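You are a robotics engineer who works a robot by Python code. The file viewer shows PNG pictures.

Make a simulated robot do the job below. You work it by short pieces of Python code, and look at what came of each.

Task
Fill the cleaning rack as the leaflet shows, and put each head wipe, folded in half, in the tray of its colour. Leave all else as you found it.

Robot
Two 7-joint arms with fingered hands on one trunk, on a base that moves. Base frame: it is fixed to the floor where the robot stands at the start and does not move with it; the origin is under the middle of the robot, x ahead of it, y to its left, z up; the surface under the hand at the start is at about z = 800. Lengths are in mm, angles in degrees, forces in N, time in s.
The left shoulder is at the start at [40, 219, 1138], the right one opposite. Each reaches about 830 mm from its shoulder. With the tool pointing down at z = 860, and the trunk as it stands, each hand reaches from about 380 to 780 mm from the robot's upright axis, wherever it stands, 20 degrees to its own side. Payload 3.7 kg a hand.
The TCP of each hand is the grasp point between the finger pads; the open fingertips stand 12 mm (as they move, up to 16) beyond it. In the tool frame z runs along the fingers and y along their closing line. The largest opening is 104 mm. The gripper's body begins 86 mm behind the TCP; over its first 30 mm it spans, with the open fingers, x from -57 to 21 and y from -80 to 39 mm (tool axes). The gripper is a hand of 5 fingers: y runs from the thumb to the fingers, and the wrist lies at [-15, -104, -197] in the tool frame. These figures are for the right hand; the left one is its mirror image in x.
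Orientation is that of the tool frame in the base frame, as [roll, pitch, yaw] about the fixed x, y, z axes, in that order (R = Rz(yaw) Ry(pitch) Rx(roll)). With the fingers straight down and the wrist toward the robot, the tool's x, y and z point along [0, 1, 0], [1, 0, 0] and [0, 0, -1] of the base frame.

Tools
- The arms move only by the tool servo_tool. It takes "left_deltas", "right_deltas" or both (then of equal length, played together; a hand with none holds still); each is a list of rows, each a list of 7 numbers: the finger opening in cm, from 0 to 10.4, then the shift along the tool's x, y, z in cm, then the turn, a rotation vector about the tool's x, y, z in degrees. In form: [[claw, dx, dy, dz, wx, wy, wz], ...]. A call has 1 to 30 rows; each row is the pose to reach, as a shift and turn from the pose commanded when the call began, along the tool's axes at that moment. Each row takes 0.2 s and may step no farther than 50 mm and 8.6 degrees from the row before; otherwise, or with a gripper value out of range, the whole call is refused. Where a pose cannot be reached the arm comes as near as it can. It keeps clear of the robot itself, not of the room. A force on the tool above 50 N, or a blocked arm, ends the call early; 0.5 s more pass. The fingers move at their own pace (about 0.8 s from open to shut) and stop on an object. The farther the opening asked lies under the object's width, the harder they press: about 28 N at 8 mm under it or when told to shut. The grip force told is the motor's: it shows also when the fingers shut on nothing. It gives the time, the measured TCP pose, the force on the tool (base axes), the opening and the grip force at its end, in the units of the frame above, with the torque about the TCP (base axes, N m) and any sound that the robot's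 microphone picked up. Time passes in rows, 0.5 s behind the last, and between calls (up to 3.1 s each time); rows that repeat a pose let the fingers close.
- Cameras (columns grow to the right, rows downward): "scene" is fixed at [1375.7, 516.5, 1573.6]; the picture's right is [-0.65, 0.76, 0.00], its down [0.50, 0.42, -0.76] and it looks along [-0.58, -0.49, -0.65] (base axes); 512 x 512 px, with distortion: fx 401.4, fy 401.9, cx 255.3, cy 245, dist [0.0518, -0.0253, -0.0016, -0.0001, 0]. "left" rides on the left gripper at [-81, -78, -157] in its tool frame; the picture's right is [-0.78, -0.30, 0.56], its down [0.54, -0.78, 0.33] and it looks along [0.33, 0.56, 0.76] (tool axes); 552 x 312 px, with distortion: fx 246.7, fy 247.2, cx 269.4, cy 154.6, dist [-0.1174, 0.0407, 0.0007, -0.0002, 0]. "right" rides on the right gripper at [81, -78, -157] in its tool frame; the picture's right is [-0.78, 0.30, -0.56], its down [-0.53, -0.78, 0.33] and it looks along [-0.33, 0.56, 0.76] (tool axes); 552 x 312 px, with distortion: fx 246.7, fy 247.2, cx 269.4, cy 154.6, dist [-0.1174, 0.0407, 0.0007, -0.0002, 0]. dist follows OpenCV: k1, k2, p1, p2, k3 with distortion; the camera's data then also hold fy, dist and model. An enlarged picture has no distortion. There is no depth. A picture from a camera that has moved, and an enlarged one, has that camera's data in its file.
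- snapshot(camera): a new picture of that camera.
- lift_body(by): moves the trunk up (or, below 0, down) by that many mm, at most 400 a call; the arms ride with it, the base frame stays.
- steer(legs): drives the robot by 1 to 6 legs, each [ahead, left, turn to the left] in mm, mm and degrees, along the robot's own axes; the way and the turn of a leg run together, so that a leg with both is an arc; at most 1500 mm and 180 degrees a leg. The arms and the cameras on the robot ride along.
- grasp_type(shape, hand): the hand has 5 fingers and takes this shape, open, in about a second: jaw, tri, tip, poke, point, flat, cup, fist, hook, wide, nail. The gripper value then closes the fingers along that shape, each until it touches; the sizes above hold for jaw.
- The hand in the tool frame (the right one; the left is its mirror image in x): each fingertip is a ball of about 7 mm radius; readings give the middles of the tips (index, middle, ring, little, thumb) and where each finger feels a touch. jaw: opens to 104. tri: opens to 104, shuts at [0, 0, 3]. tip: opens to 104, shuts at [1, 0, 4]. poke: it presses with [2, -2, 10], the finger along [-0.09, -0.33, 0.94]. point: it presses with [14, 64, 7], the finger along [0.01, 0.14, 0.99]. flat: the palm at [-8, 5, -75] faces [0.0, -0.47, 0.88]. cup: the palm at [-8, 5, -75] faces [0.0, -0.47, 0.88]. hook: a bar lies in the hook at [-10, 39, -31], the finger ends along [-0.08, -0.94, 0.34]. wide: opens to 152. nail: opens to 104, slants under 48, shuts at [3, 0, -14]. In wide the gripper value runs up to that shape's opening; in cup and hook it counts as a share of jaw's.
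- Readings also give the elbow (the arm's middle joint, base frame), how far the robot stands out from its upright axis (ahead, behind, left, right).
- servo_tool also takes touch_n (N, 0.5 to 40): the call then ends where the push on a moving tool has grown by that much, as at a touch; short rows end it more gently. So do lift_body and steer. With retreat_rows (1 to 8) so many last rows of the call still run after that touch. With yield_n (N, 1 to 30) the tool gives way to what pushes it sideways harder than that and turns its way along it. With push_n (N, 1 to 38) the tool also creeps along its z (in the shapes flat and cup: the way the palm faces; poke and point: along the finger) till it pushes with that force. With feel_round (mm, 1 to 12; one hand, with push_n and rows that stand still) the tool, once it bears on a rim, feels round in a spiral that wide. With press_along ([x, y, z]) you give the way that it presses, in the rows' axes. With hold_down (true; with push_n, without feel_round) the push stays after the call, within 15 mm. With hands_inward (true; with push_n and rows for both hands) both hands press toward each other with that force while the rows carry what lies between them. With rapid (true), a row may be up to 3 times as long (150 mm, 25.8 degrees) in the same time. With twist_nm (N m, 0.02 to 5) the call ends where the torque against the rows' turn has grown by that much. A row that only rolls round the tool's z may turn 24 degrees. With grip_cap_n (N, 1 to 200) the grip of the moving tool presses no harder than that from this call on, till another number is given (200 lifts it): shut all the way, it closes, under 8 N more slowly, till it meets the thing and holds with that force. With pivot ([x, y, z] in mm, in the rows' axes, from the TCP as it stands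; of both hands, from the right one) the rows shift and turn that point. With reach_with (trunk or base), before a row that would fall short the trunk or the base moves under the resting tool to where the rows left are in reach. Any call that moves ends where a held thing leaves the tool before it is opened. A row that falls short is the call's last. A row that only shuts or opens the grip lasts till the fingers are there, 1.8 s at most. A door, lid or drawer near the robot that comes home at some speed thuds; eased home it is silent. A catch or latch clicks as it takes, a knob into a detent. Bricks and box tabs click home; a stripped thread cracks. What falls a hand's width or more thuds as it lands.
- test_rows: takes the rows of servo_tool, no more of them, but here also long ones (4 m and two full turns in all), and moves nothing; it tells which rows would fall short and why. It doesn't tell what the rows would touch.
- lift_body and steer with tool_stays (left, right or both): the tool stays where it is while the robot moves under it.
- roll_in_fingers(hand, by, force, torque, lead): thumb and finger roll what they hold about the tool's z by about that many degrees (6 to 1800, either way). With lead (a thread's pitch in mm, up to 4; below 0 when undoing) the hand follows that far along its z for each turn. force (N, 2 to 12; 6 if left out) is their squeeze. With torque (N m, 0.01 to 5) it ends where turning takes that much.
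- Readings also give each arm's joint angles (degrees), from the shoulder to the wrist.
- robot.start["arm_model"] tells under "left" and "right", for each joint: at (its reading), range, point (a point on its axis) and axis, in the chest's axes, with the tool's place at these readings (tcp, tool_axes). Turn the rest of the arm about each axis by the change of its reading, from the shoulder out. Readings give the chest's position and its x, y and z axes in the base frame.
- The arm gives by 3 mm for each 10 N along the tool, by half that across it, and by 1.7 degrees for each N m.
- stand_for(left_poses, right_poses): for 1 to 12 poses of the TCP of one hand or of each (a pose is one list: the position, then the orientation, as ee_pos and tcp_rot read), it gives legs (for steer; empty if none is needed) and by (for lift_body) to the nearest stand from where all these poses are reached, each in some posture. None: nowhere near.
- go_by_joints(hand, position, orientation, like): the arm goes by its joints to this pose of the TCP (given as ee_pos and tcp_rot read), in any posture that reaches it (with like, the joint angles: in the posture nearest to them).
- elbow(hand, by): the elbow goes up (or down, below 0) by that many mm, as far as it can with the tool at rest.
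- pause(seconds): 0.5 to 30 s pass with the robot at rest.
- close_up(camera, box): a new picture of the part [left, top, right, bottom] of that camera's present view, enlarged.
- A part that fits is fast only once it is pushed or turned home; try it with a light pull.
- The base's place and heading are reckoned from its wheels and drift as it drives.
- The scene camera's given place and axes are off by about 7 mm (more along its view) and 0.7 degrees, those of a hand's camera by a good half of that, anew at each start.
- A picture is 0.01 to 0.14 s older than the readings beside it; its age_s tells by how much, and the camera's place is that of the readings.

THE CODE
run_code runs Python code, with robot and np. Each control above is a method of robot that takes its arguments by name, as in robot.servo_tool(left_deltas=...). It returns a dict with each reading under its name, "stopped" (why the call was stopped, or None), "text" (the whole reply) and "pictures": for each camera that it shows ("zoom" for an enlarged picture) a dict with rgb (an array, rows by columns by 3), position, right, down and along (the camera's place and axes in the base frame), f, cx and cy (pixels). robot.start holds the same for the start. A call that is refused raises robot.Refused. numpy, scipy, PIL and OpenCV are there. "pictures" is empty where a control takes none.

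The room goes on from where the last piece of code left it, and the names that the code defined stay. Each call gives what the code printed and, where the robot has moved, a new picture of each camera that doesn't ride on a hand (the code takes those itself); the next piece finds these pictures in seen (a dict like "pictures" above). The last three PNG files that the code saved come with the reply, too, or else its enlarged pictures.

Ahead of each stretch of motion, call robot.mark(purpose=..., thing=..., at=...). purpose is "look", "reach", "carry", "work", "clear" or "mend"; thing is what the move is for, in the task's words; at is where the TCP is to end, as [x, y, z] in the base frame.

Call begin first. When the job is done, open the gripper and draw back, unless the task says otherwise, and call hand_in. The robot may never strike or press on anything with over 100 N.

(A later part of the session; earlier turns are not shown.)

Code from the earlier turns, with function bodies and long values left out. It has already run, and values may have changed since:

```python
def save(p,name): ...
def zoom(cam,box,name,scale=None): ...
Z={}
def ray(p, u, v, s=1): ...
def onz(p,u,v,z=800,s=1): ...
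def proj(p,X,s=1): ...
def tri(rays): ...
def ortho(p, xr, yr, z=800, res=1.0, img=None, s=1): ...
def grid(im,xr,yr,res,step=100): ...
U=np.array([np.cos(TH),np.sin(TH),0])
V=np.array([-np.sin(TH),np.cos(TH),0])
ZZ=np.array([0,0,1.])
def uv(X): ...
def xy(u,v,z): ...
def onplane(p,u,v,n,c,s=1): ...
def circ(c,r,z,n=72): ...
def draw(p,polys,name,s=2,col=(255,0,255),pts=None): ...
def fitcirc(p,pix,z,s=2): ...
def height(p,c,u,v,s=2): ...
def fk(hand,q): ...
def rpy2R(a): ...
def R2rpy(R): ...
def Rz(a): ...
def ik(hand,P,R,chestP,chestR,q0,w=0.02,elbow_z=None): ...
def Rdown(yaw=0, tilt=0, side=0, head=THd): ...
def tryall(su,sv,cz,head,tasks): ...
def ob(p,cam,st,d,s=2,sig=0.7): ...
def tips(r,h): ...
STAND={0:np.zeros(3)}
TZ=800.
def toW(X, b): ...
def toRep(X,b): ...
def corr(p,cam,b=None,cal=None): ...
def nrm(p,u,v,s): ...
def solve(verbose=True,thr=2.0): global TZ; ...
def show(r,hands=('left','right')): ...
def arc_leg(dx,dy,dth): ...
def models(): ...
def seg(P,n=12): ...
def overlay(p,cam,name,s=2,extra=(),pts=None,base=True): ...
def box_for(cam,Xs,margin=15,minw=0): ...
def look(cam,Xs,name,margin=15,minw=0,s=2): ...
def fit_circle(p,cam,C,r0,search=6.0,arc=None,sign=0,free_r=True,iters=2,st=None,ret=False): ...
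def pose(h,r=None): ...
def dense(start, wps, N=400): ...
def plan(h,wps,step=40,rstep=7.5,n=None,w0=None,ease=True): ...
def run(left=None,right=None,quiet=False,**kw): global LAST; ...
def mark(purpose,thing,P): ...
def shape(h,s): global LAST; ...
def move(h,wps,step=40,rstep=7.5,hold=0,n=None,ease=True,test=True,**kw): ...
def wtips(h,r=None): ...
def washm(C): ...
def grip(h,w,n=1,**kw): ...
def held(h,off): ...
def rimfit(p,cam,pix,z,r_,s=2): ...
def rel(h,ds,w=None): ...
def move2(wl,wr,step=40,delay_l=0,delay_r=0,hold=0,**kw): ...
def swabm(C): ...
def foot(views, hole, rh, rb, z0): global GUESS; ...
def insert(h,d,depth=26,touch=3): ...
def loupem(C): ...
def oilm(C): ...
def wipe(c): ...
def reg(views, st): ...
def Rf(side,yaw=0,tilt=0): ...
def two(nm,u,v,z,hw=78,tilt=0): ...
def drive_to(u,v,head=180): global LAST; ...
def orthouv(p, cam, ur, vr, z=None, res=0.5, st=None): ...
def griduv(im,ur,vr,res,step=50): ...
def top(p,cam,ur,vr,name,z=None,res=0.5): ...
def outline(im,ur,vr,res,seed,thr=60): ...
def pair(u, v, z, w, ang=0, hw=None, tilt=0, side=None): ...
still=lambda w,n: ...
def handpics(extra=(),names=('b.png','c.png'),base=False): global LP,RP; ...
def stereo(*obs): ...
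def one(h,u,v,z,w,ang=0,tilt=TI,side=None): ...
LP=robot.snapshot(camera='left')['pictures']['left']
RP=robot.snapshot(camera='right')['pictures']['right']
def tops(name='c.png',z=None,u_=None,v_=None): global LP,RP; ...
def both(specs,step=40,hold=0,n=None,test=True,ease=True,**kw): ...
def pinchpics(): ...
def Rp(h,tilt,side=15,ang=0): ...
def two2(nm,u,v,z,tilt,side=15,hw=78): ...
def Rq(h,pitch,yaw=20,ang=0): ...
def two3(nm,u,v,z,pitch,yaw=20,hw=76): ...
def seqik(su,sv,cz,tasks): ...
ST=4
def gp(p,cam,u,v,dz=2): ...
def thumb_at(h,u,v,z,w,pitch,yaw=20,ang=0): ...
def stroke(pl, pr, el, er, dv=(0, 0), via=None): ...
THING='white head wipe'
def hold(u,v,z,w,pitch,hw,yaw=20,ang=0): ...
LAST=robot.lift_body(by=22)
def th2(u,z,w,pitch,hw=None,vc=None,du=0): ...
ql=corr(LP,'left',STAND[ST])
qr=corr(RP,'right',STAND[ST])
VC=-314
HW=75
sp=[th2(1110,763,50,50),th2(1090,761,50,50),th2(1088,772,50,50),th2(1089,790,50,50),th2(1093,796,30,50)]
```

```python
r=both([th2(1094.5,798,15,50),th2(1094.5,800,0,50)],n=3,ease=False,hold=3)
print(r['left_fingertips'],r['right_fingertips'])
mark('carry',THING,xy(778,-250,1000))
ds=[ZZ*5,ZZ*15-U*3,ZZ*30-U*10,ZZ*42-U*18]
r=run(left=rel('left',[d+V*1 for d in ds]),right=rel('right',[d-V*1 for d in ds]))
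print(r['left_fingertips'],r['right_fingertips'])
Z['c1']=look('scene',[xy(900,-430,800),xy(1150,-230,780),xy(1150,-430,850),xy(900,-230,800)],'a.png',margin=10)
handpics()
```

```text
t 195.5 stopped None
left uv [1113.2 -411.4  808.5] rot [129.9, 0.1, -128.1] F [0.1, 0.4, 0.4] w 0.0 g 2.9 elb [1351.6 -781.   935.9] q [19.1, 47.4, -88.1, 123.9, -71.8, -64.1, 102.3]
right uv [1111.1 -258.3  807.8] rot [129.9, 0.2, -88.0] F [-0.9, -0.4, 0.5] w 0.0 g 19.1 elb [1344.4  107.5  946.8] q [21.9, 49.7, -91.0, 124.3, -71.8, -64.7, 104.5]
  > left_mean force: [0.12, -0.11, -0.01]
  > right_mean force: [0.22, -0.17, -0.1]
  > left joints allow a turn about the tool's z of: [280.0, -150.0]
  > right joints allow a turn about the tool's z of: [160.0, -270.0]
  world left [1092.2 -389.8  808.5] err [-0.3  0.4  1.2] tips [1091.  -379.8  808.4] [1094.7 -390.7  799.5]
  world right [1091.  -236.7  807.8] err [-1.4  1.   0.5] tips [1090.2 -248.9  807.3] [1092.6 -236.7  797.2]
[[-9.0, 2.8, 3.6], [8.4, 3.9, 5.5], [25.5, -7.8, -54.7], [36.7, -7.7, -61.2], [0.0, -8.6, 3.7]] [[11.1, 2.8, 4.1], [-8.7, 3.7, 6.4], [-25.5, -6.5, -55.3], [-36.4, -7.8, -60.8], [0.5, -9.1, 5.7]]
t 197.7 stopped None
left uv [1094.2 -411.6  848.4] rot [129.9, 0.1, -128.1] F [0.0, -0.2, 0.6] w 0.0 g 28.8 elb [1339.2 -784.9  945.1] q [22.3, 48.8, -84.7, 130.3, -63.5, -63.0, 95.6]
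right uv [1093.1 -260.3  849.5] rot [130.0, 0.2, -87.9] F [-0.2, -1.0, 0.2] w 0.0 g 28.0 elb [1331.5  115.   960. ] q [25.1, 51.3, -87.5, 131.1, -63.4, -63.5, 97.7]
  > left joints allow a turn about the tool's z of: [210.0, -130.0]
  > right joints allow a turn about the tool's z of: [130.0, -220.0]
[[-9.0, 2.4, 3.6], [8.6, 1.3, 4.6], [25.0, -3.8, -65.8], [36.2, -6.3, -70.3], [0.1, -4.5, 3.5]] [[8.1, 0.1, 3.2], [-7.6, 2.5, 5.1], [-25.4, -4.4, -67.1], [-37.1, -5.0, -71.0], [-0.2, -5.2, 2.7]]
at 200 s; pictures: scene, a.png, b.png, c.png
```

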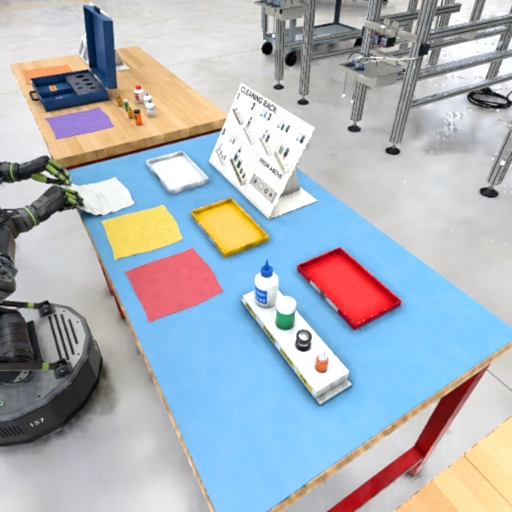

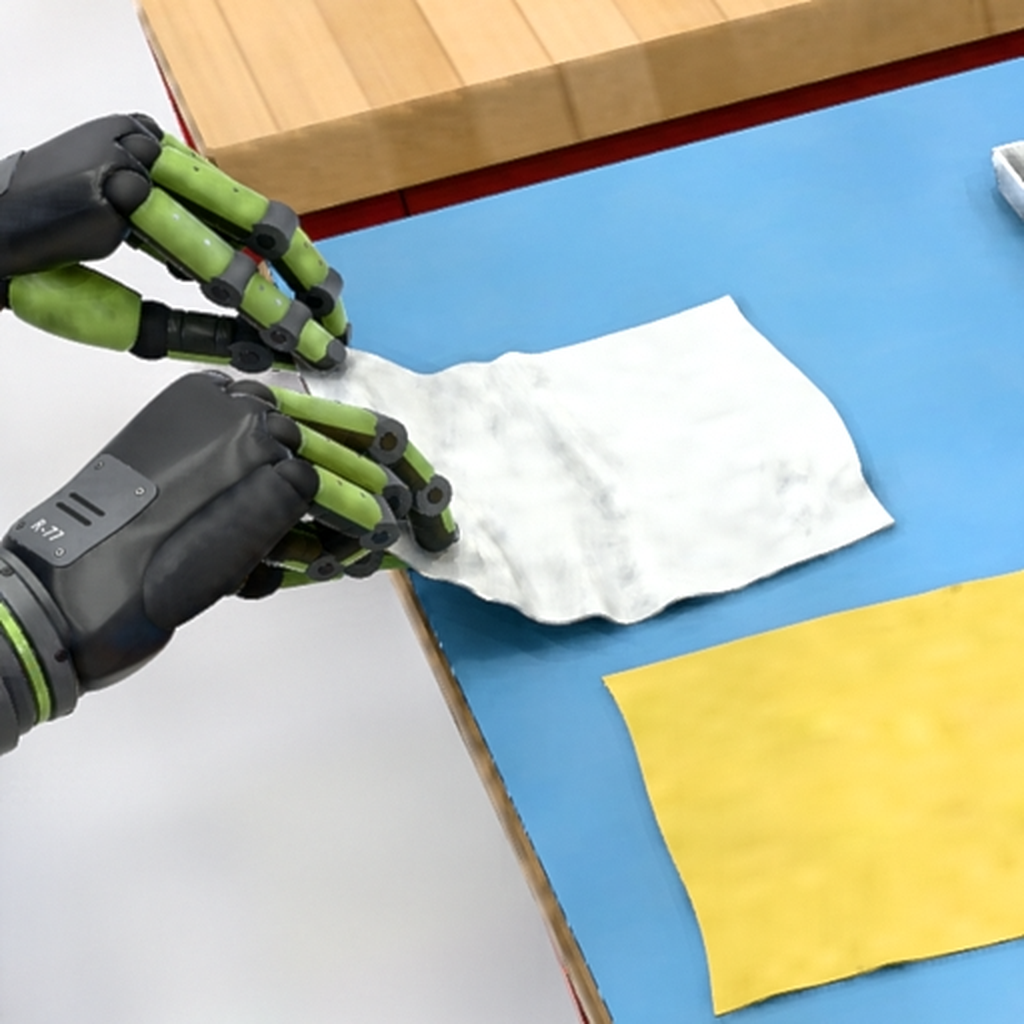

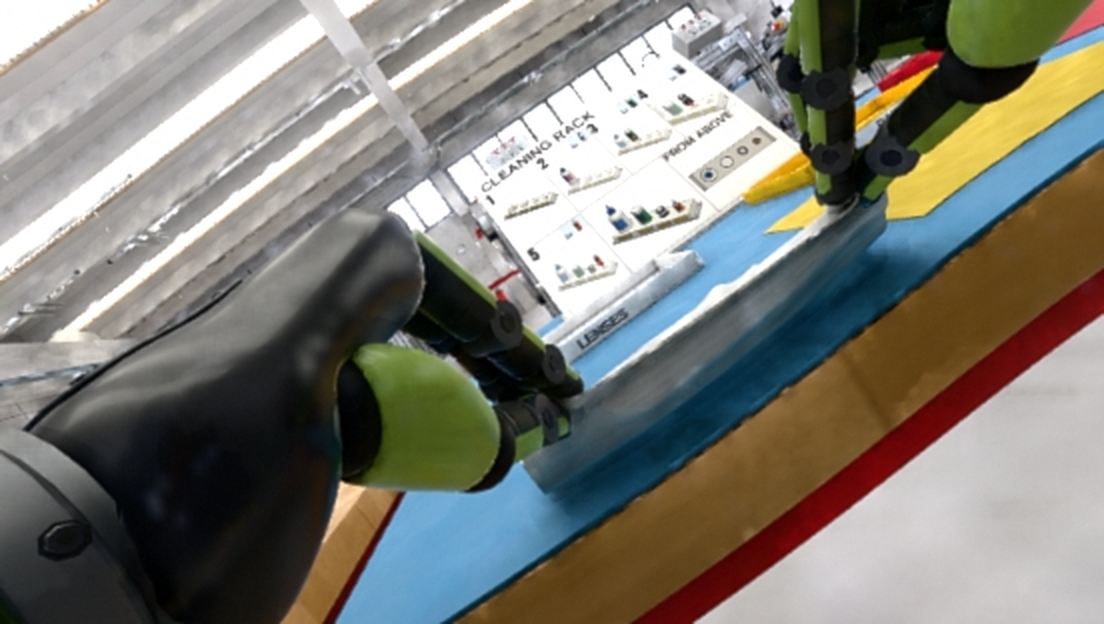

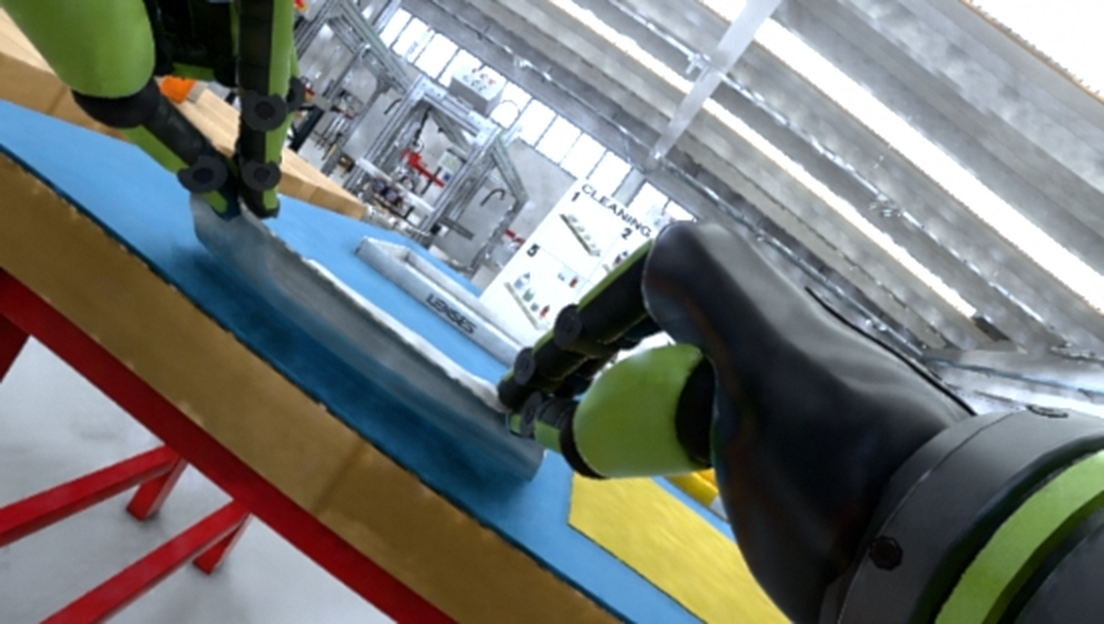

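```python
HW=74
r=both([hold(1010,-315,915,0,46,HW),hold(915,-319,1003,0,38,HW),hold(850,-324,1018,0,35,HW),hold(785,-326.5,1016,0,35,HW)],step=28,hold=2)
print(r['left_fingertips'],r['right_fingertips'])
Z['c1']=look('scene',[xy(650,-440,800),xy(850,-210,780),xy(850,-430,1050),xy(650,-230,1050)],'a.png',margin=10)
handpics(base=True)
```

```text
t 206.6 stopped None
left uv [ 806.9 -424.4 1017.4] rot [145.0, -0.2, -128.0] F [0.9, 1.2, 0.0] w 0.0 g 28.2 elb [1169.9 -734.4 1073.7] q [72.3, 36.5, -70.9, 96.3, 23.6, -45.6, 55.5]
right uv [ 804.4 -276.9 1016.3] rot [145.0, -0.2, -88.0] F [0.2, -1.2, 0.2] w 0.0 g 27.4 elb [1158.7   43.7 1087.8] q [75.4, 34.9, -74.9, 94.8, 23.6, -44.6, 58.8]
  > left_mean force: [0.13, 1.03, -0.17]
  > right_mean force: [-0.31, -0.96, -0.23]
  > left joints allow a turn about the tool's z of: [30.0, -170.0]
  > right joints allow a turn about the tool's z of: [170.0, -30.0]
  world left [ 785.8 -401.  1017.4] err [ 0.8 -0.5  1.4] tips [ 784.1 -388.9 1015.4] [ 787.8 -400.1 1013. ]
  world right [ 784.3 -253.5 1016.3] err [-0.7 -1.   0.3] tips [ 785.2 -261.7 1013.8] [ 786.  -252.1 1010.7]
[[-10.8, 3.6, 4.9], [9.3, -1.0, 3.1], [25.0, -3.8, -65.8], [36.2, -6.3, -70.3], [-1.5, -3.8, 2.7]] [[8.1, 0.1, 3.2], [-7.6, 2.5, 5.1], [-25.4, -4.4, -67.1], [-37.1, -5.0, -71.0], [-0.7, -4.9, 3.4]]
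at 209 s; pictures: scene, a.png, b.png, c.png
```

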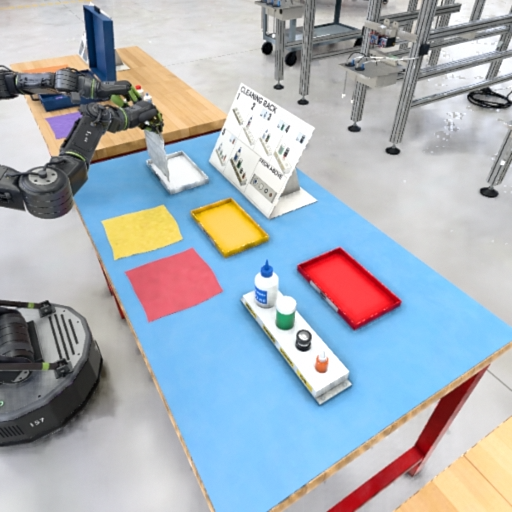

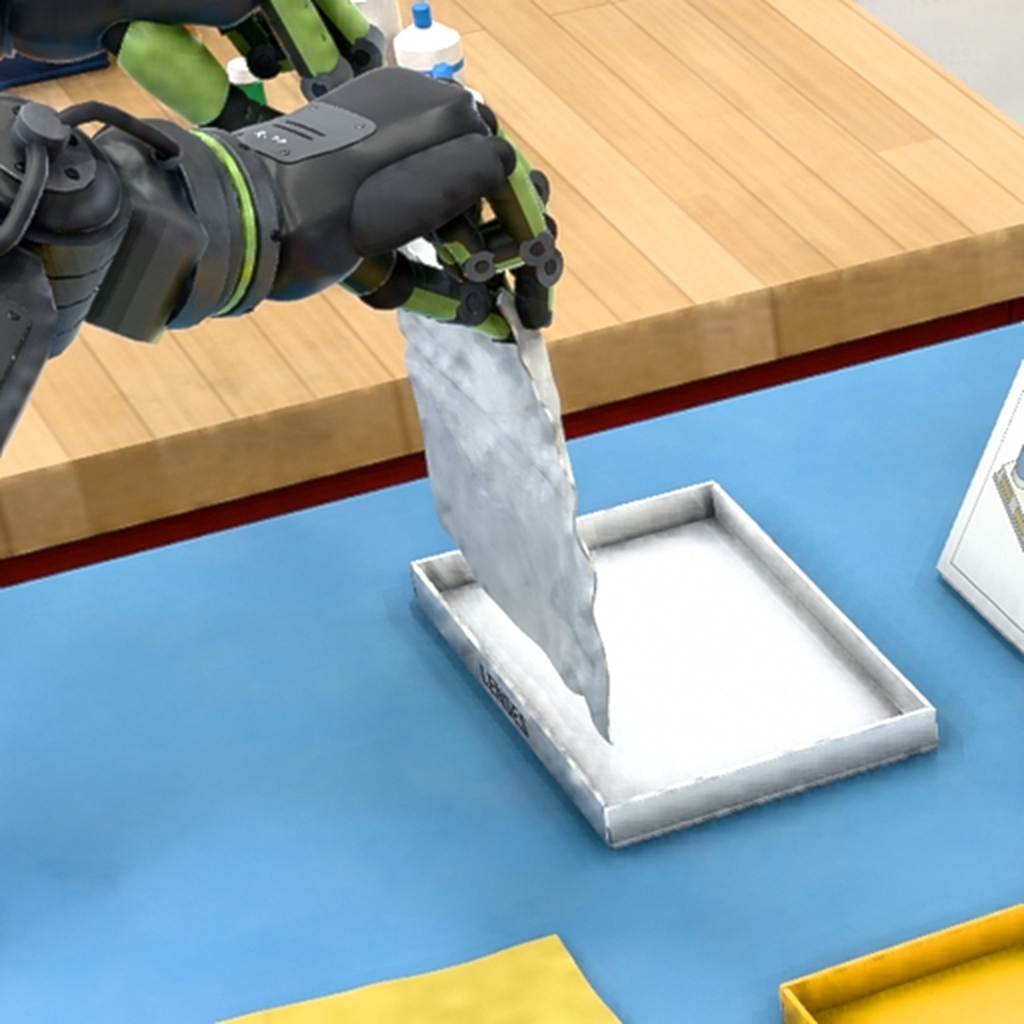

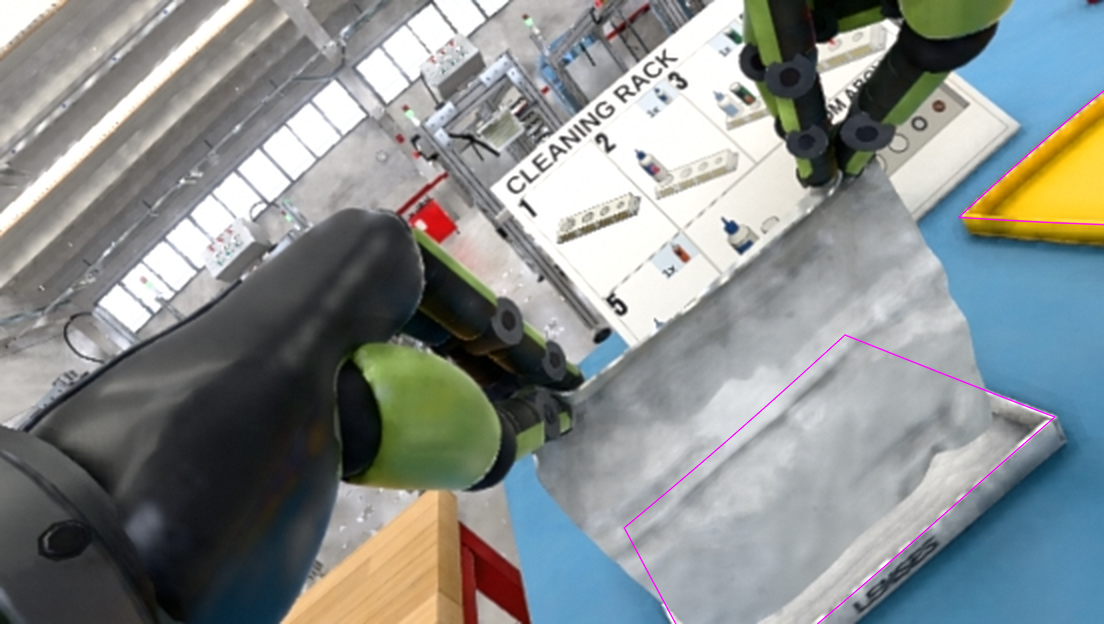

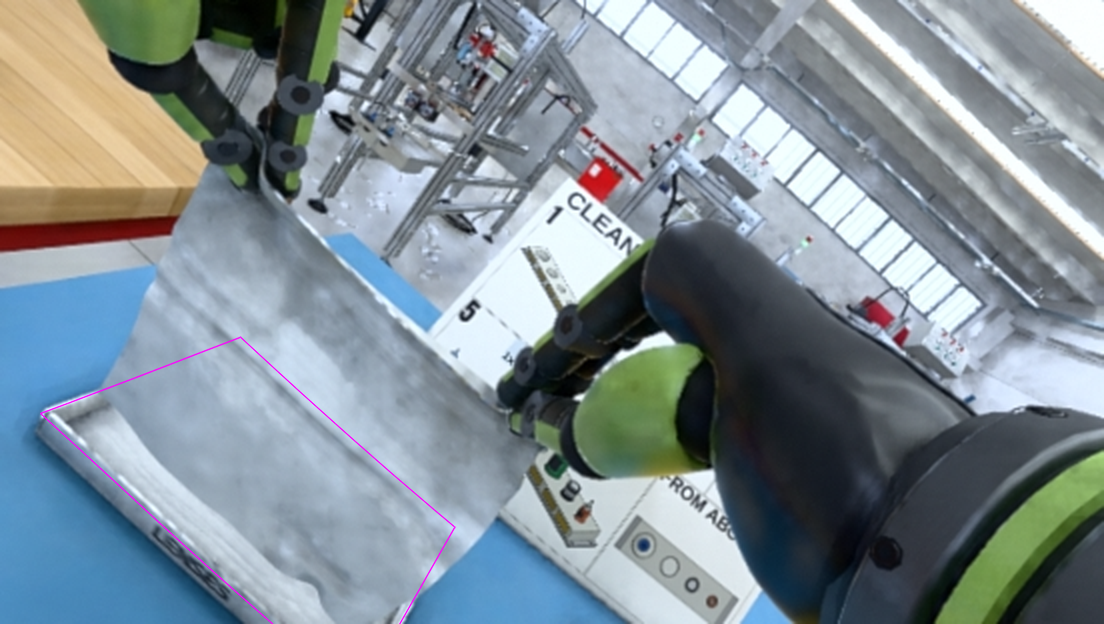

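```python
print('bottom right',stereo((LP,'left',991,428),(Z['c1'],'scene',612,744)))
print('bottom left',stereo((RP,'right',103,394),(Z['c1'],'scene',440,522)))
print('notch',stereo((LP,'left',935,455),(RP,'right',312,582),(Z['c1'],'scene',583,695)))
print('top right corner',uv(onplane(corr(Z['c1'],'scene'),499,292,V,-229,2)))
```

```text
bottom right (array([ 782.2, -238.2,  829.4]), [2.3, 2.3])
bottom left (array([ 781.8, -423.1,  845.9]), [0.6, 0.6])
notch (array([ 778.3, -270.3,  837.2]), [2.1, 3.0, 0.9])
top right corner [ 796.9 -229.  1031.3]
at 209 s; pictures: none, as the robot has not moved
```

```python
HW=72.5; VT=-325
mark('work',THING,xy(678,VT+HW,892))
r=both([hold(781,VT,994,0,35,HW),hold(762,VT,978,0,34,HW),hold(720,VT,938,0,32,HW),hold(678,VT,893,0,30,HW)],step=15,hold=1)
Z['c1']=look('scene',[xy(640,-445,800),xy(800,-210,780),xy(800,-430,900),xy(640,-230,930)],'a.png',margin=10)
handpics(base=True)
```

```text
t 213.9 stopped None
left uv [ 700.  -422.5  890. ] rot [150.0, 0.0, -127.6] F [-0.3, -0.3, -0.5] w 0.0 g 28.1 elb [1127.7 -635.7 1060.3] q [71.9, 17.6, -81.0, 50.1, 35.1, -19.0, 43.0]
right uv [ 698.9 -276.2  893.8] rot [149.7, 0.3, -88.0] F [0.0, -0.1, 0.3] w 0.0 g 27.9 elb [1123.6  -56.4 1068.7] q [73.9, 15.9, -85.2, 49.2, 34.1, -18.2, 47.4]
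  > left joints allow a turn about the tool's z of: [0.0, -80.0]
  > right joints allow a turn about the tool's z of: [70.0, 0.0]
  world left [ 678.9 -398.4  890. ] err [ 0.9 -0.9 -3. ] tips [ 677.3 -386.3  887.6] [ 682.3 -397.5  884.8]
  world right [ 678.7 -252.1  893.8] err [0.7 0.4 0.8] tips [ 679.9 -260.3  891. ] [ 680.8 -250.6  888.4]
at 214 s; pictures: scene, a.png, b.png, c.png
```

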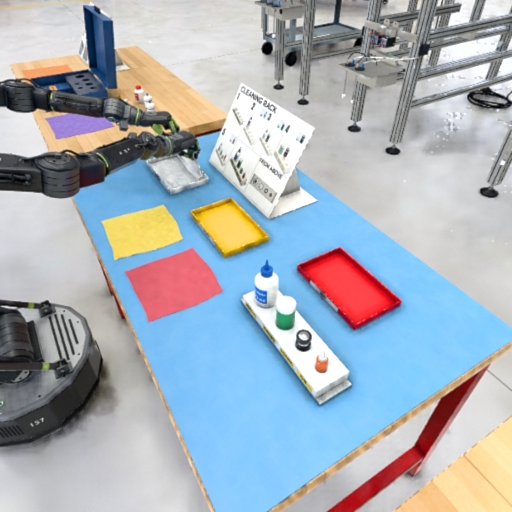

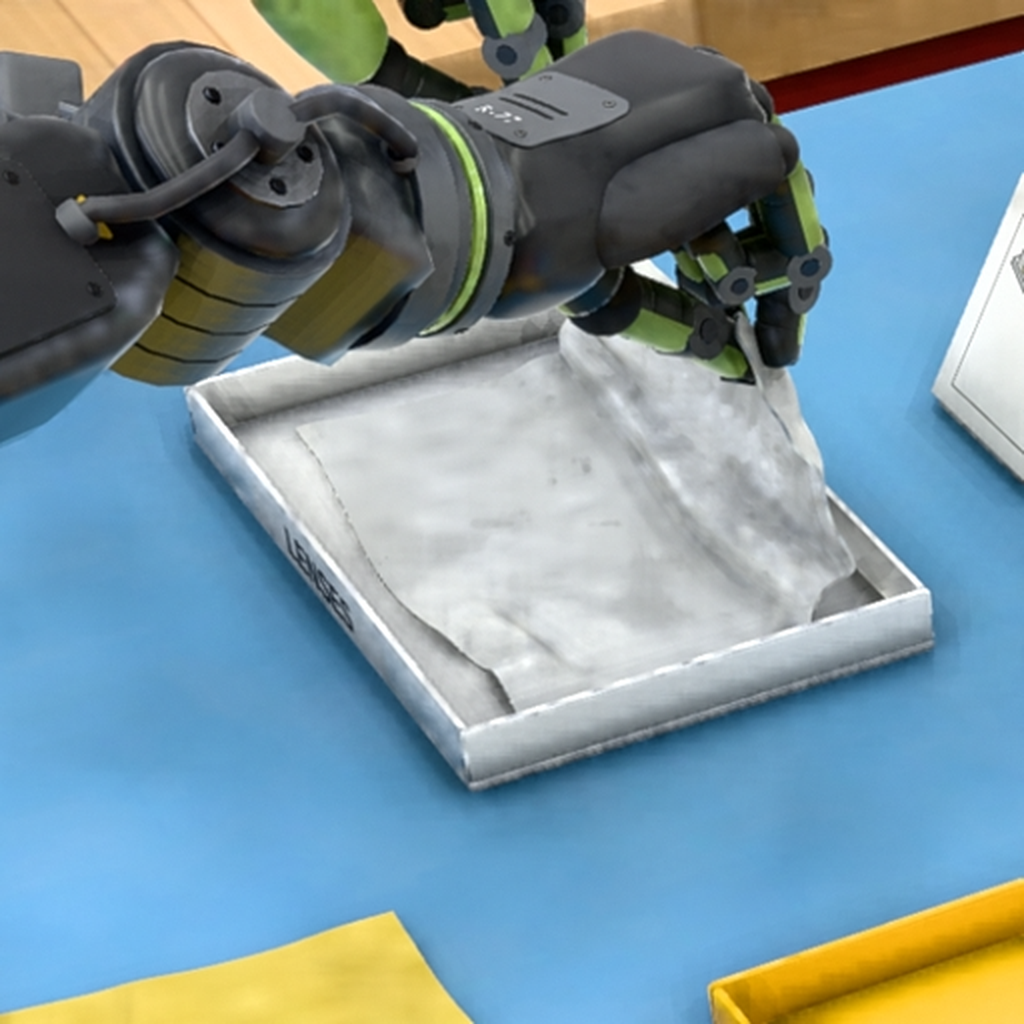

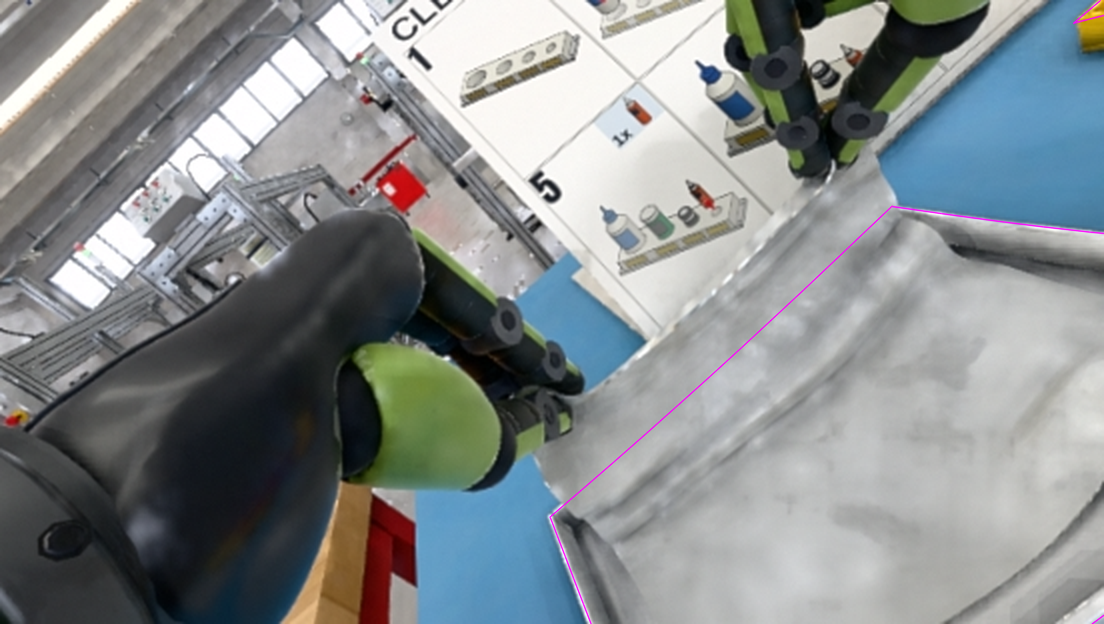

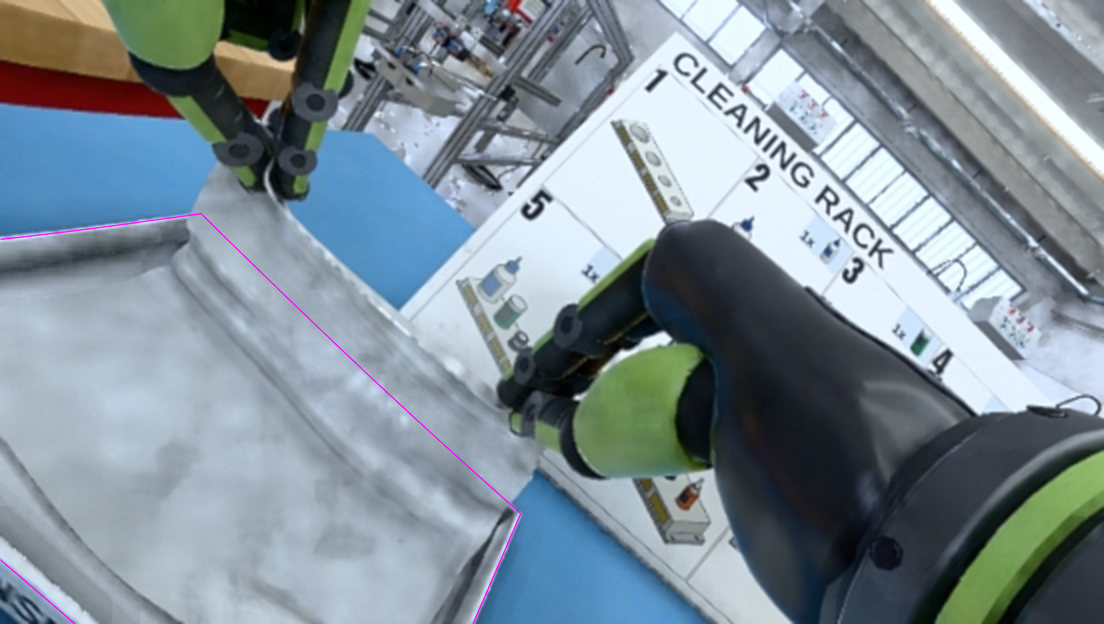

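```python
for px in [(296,428),(385,585),(490,668),(513,710)]:
    print(px, gp(Z['c1'],'scene',*px,dz=5))
print(THING,VC,HW,VT,ST,STAND[ST])
```

```text
(296, 428) [ 766.4 -425.6  804.4]
(385, 585) [ 777.4 -322.6  804.4]
(490, 668) [ 768.3 -263.   804.4]
(513, 710) [ 771.3 -238.5  804.4]
white head wipe -314 72.5 -325 4 [-8.6 28.4 -0.4]
at 214 s; pictures: none, as the robot has not moved
```

```python
Z['c2']=look('scene',[xy(640,-450,800),xy(800,-450,800),xy(800,-200,800),xy(640,-200,800),xy(678,-325,950)],'a.png',margin=10)
handpics()
both([hold(715,VT,862,0,25,HW),hold(752,VT,832,0,20,HW)],step=12,test='only')
```

```text
10 every row is in reach
left fingertips at the last pose, as now bent (base frame): [[604.0, -629.0, 830.0], [596.0, -648.0, 830.0], [606.0, -677.0, 893.0], [602.0, -689.0, 898.0], [605.0, -642.0, 829.0]]
right fingertips at the last pose, as now bent (base frame): [[646.0, -514.0, 829.0], [642.0, -497.0, 829.0], [672.0, -478.0, 893.0], [674.0, -466.0, 897.0], [650.0, -504.0, 828.0]]
at 214 s; pictures: scene, a.png, b.png, c.png
```

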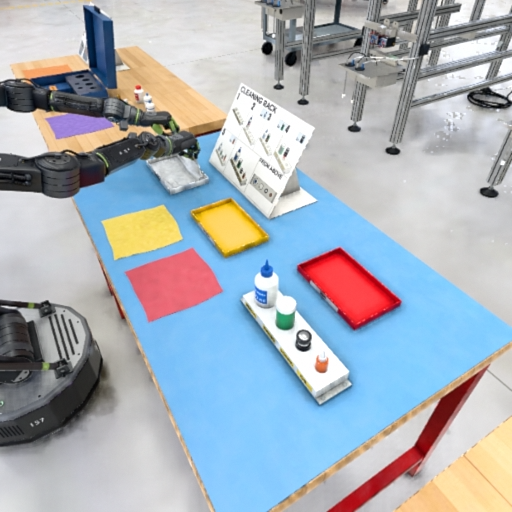

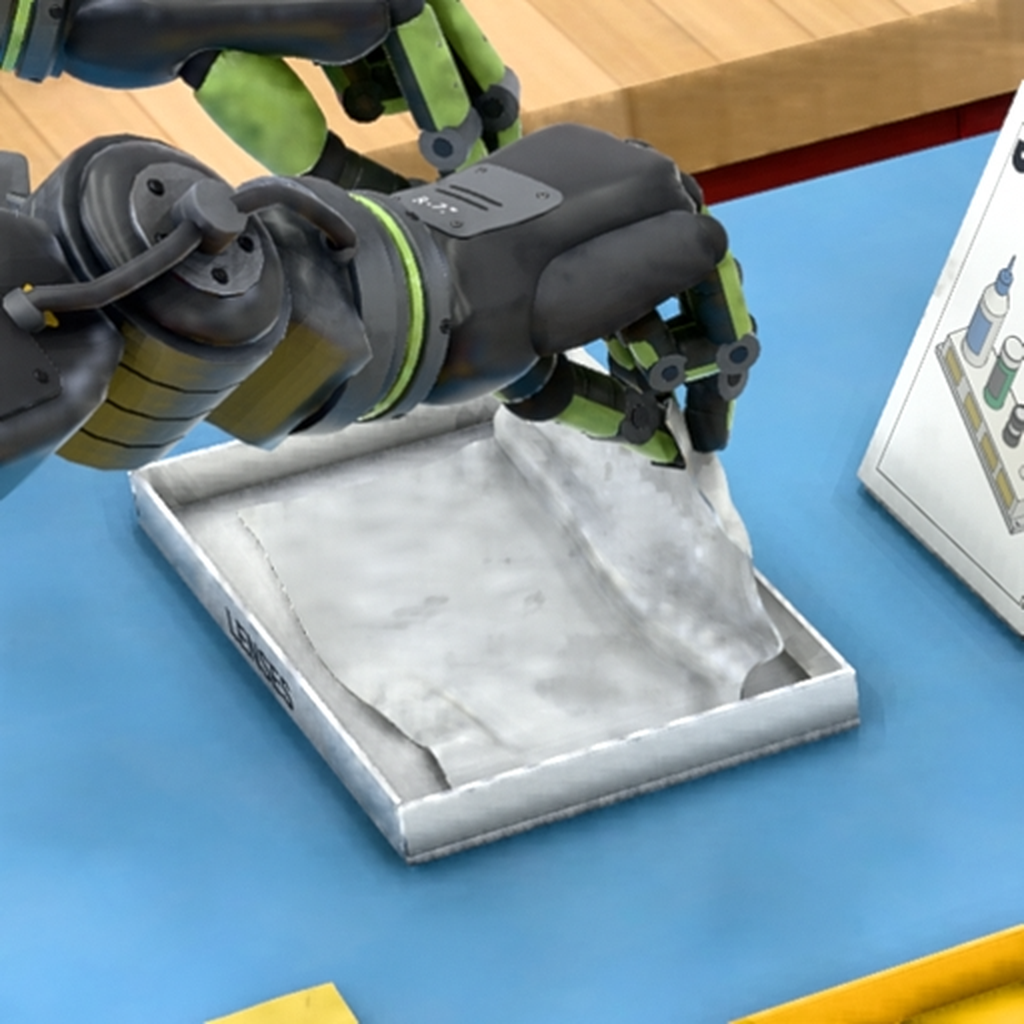

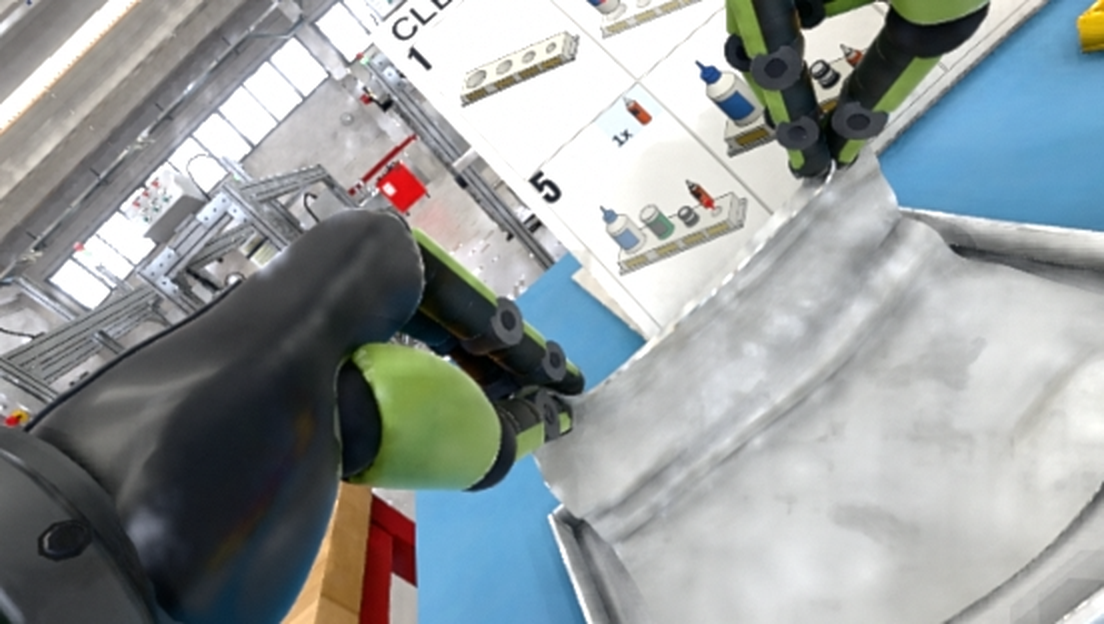

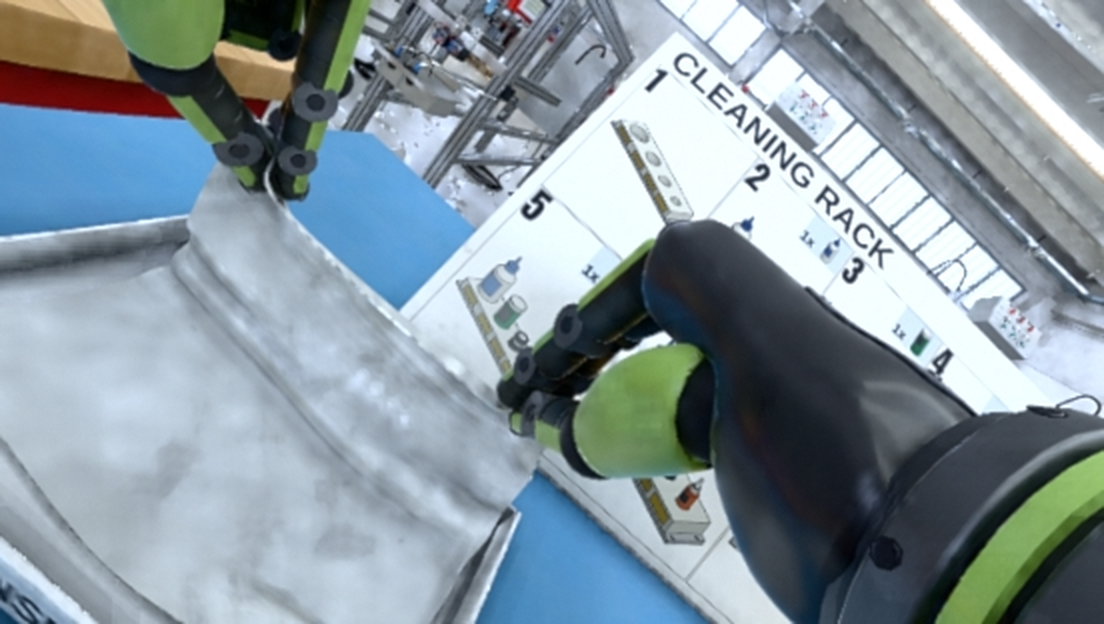

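```python
mark('work',THING,xy(752,VT+HW,832))
both([hold(717,VT,866,0,25,HW),hold(752,VT,833,0,20,HW)],step=12)
Z['c3']=look('scene',[xy(640,-450,800),xy(800,-450,800),xy(800,-200,800),xy(640,-200,800),xy(678,-325,900)],'a.png',margin=10)
handpics()
```

```text
t 216.9 stopped None
left uv [ 771.8 -420.4  835.7] rot [160.2, 0.0, -128.1] F [-0.9, 0.7, 0.3] w 0.0 g 28.1 elb [1150.7 -674.3 1040.8] q [68.4, 24.4, -83.3, 67.3, 33.5, -31.8, 48.0]
right uv [ 771.3 -276.3  833.4] rot [160.5, -0.2, -87.9] F [0.2, -0.8, -0.9] w 0.0 g 27.9 elb [1142.9  -20.  1054.6] q [70.8, 22.7, -87.8, 65.9, 34.2, -30.5, 51.3]
  > left joints allow a turn about the tool's z of: [10.0, -100.0]
  > right joints allow a turn about the tool's z of: [90.0, -10.0]
  world left [ 750.8 -396.8  835.7] err [-1.2  0.7  2.7] tips [ 749.8 -384.9  832.3] [ 753.8 -396.   831.7]
  world right [ 751.1 -252.7  833.4] err [-0.9 -0.2  0.4] tips [ 752.8 -260.7  830.4] [ 754.1 -250.8  828.6]
at 217 s; pictures: scene, a.png, b.png, c.png
```

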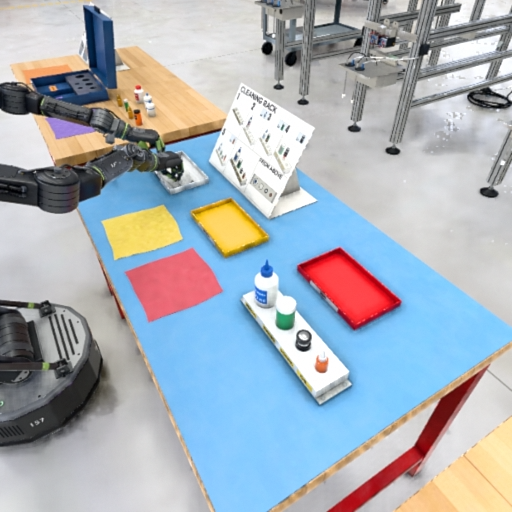

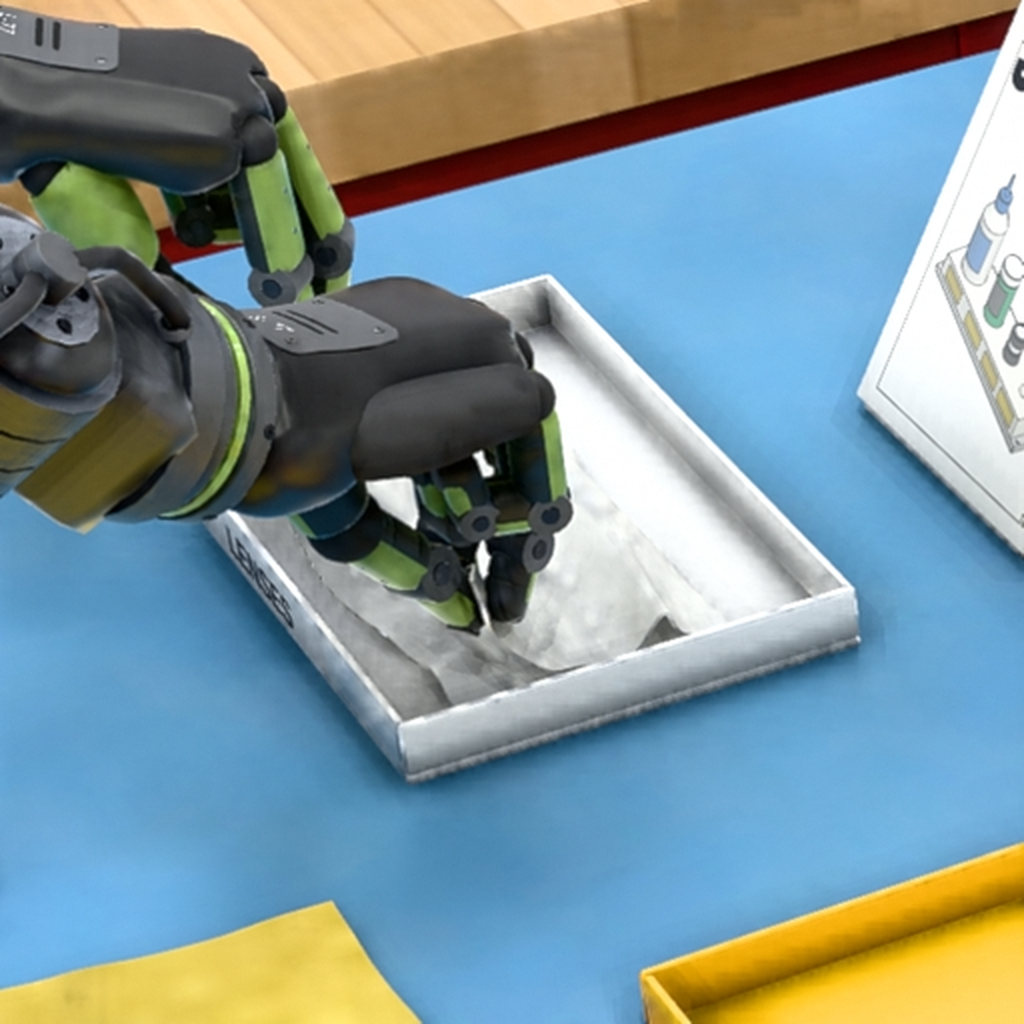

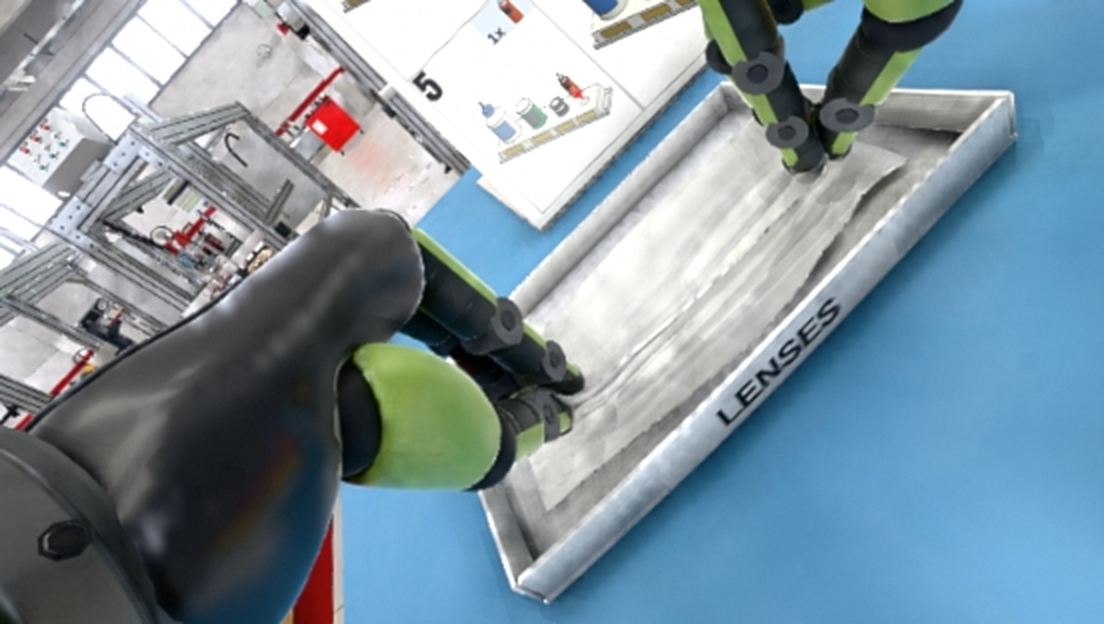

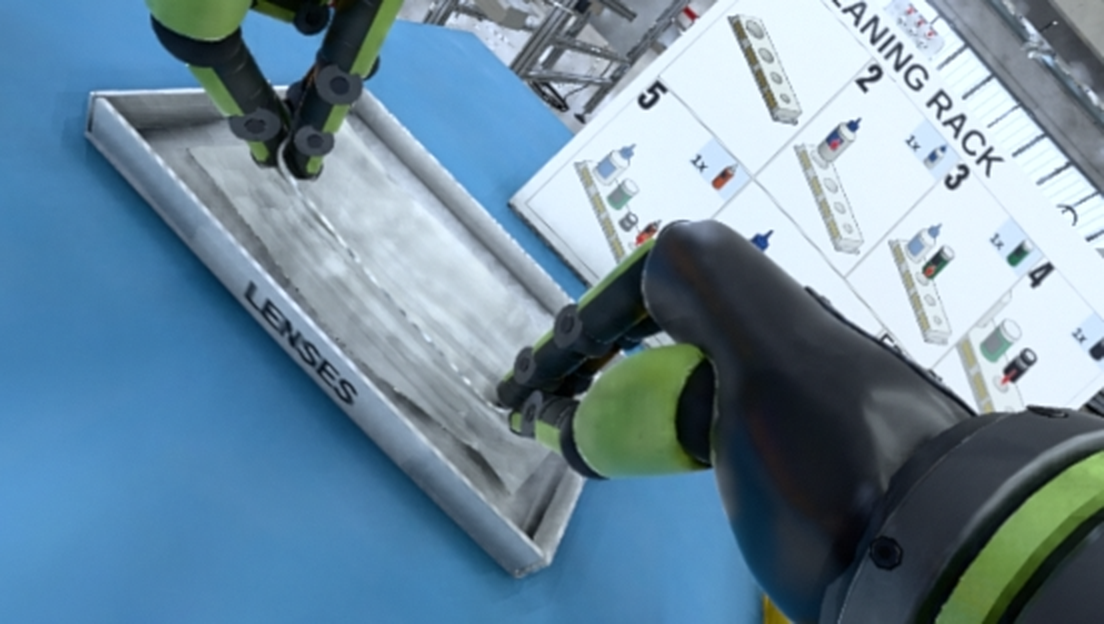

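```python
for px in [(575,460),(630,540),(690,635)]:
    print(px, gp(Z['c3'],'scene',*px,dz=8),gp(Z['c3'],'scene',*px,dz=14))
ur=(630,820); vr=(-460,-190)
tops('c.png',z=TZ+6)
print(stereo((LP,'left',905,160),(RP,'right',510,495)),stereo((LP,'left',547,510),(RP,'right',188,150)))
zoom('left',[250,30,530,300],'a.png',2); zoom('right',[30,30,330,300],'b.png',2)
```

```text
(575, 460) [ 683.3 -345.8  807.4] [ 686.9 -335.8  813.4]
(630, 540) [ 688.6 -291.8  807.4] [ 692.2 -282.2  813.4]
(690, 635) [ 696.  -231.9  807.4] [ 699.5 -222.8  813.4]
(array([ 767.2, -230.3,  800.3]), [1.1, 1.1]) (array([ 761.2, -428.1,  800. ]), [0.8, 0.8])
at 217 s; pictures: c.png, a.png, b.png
```

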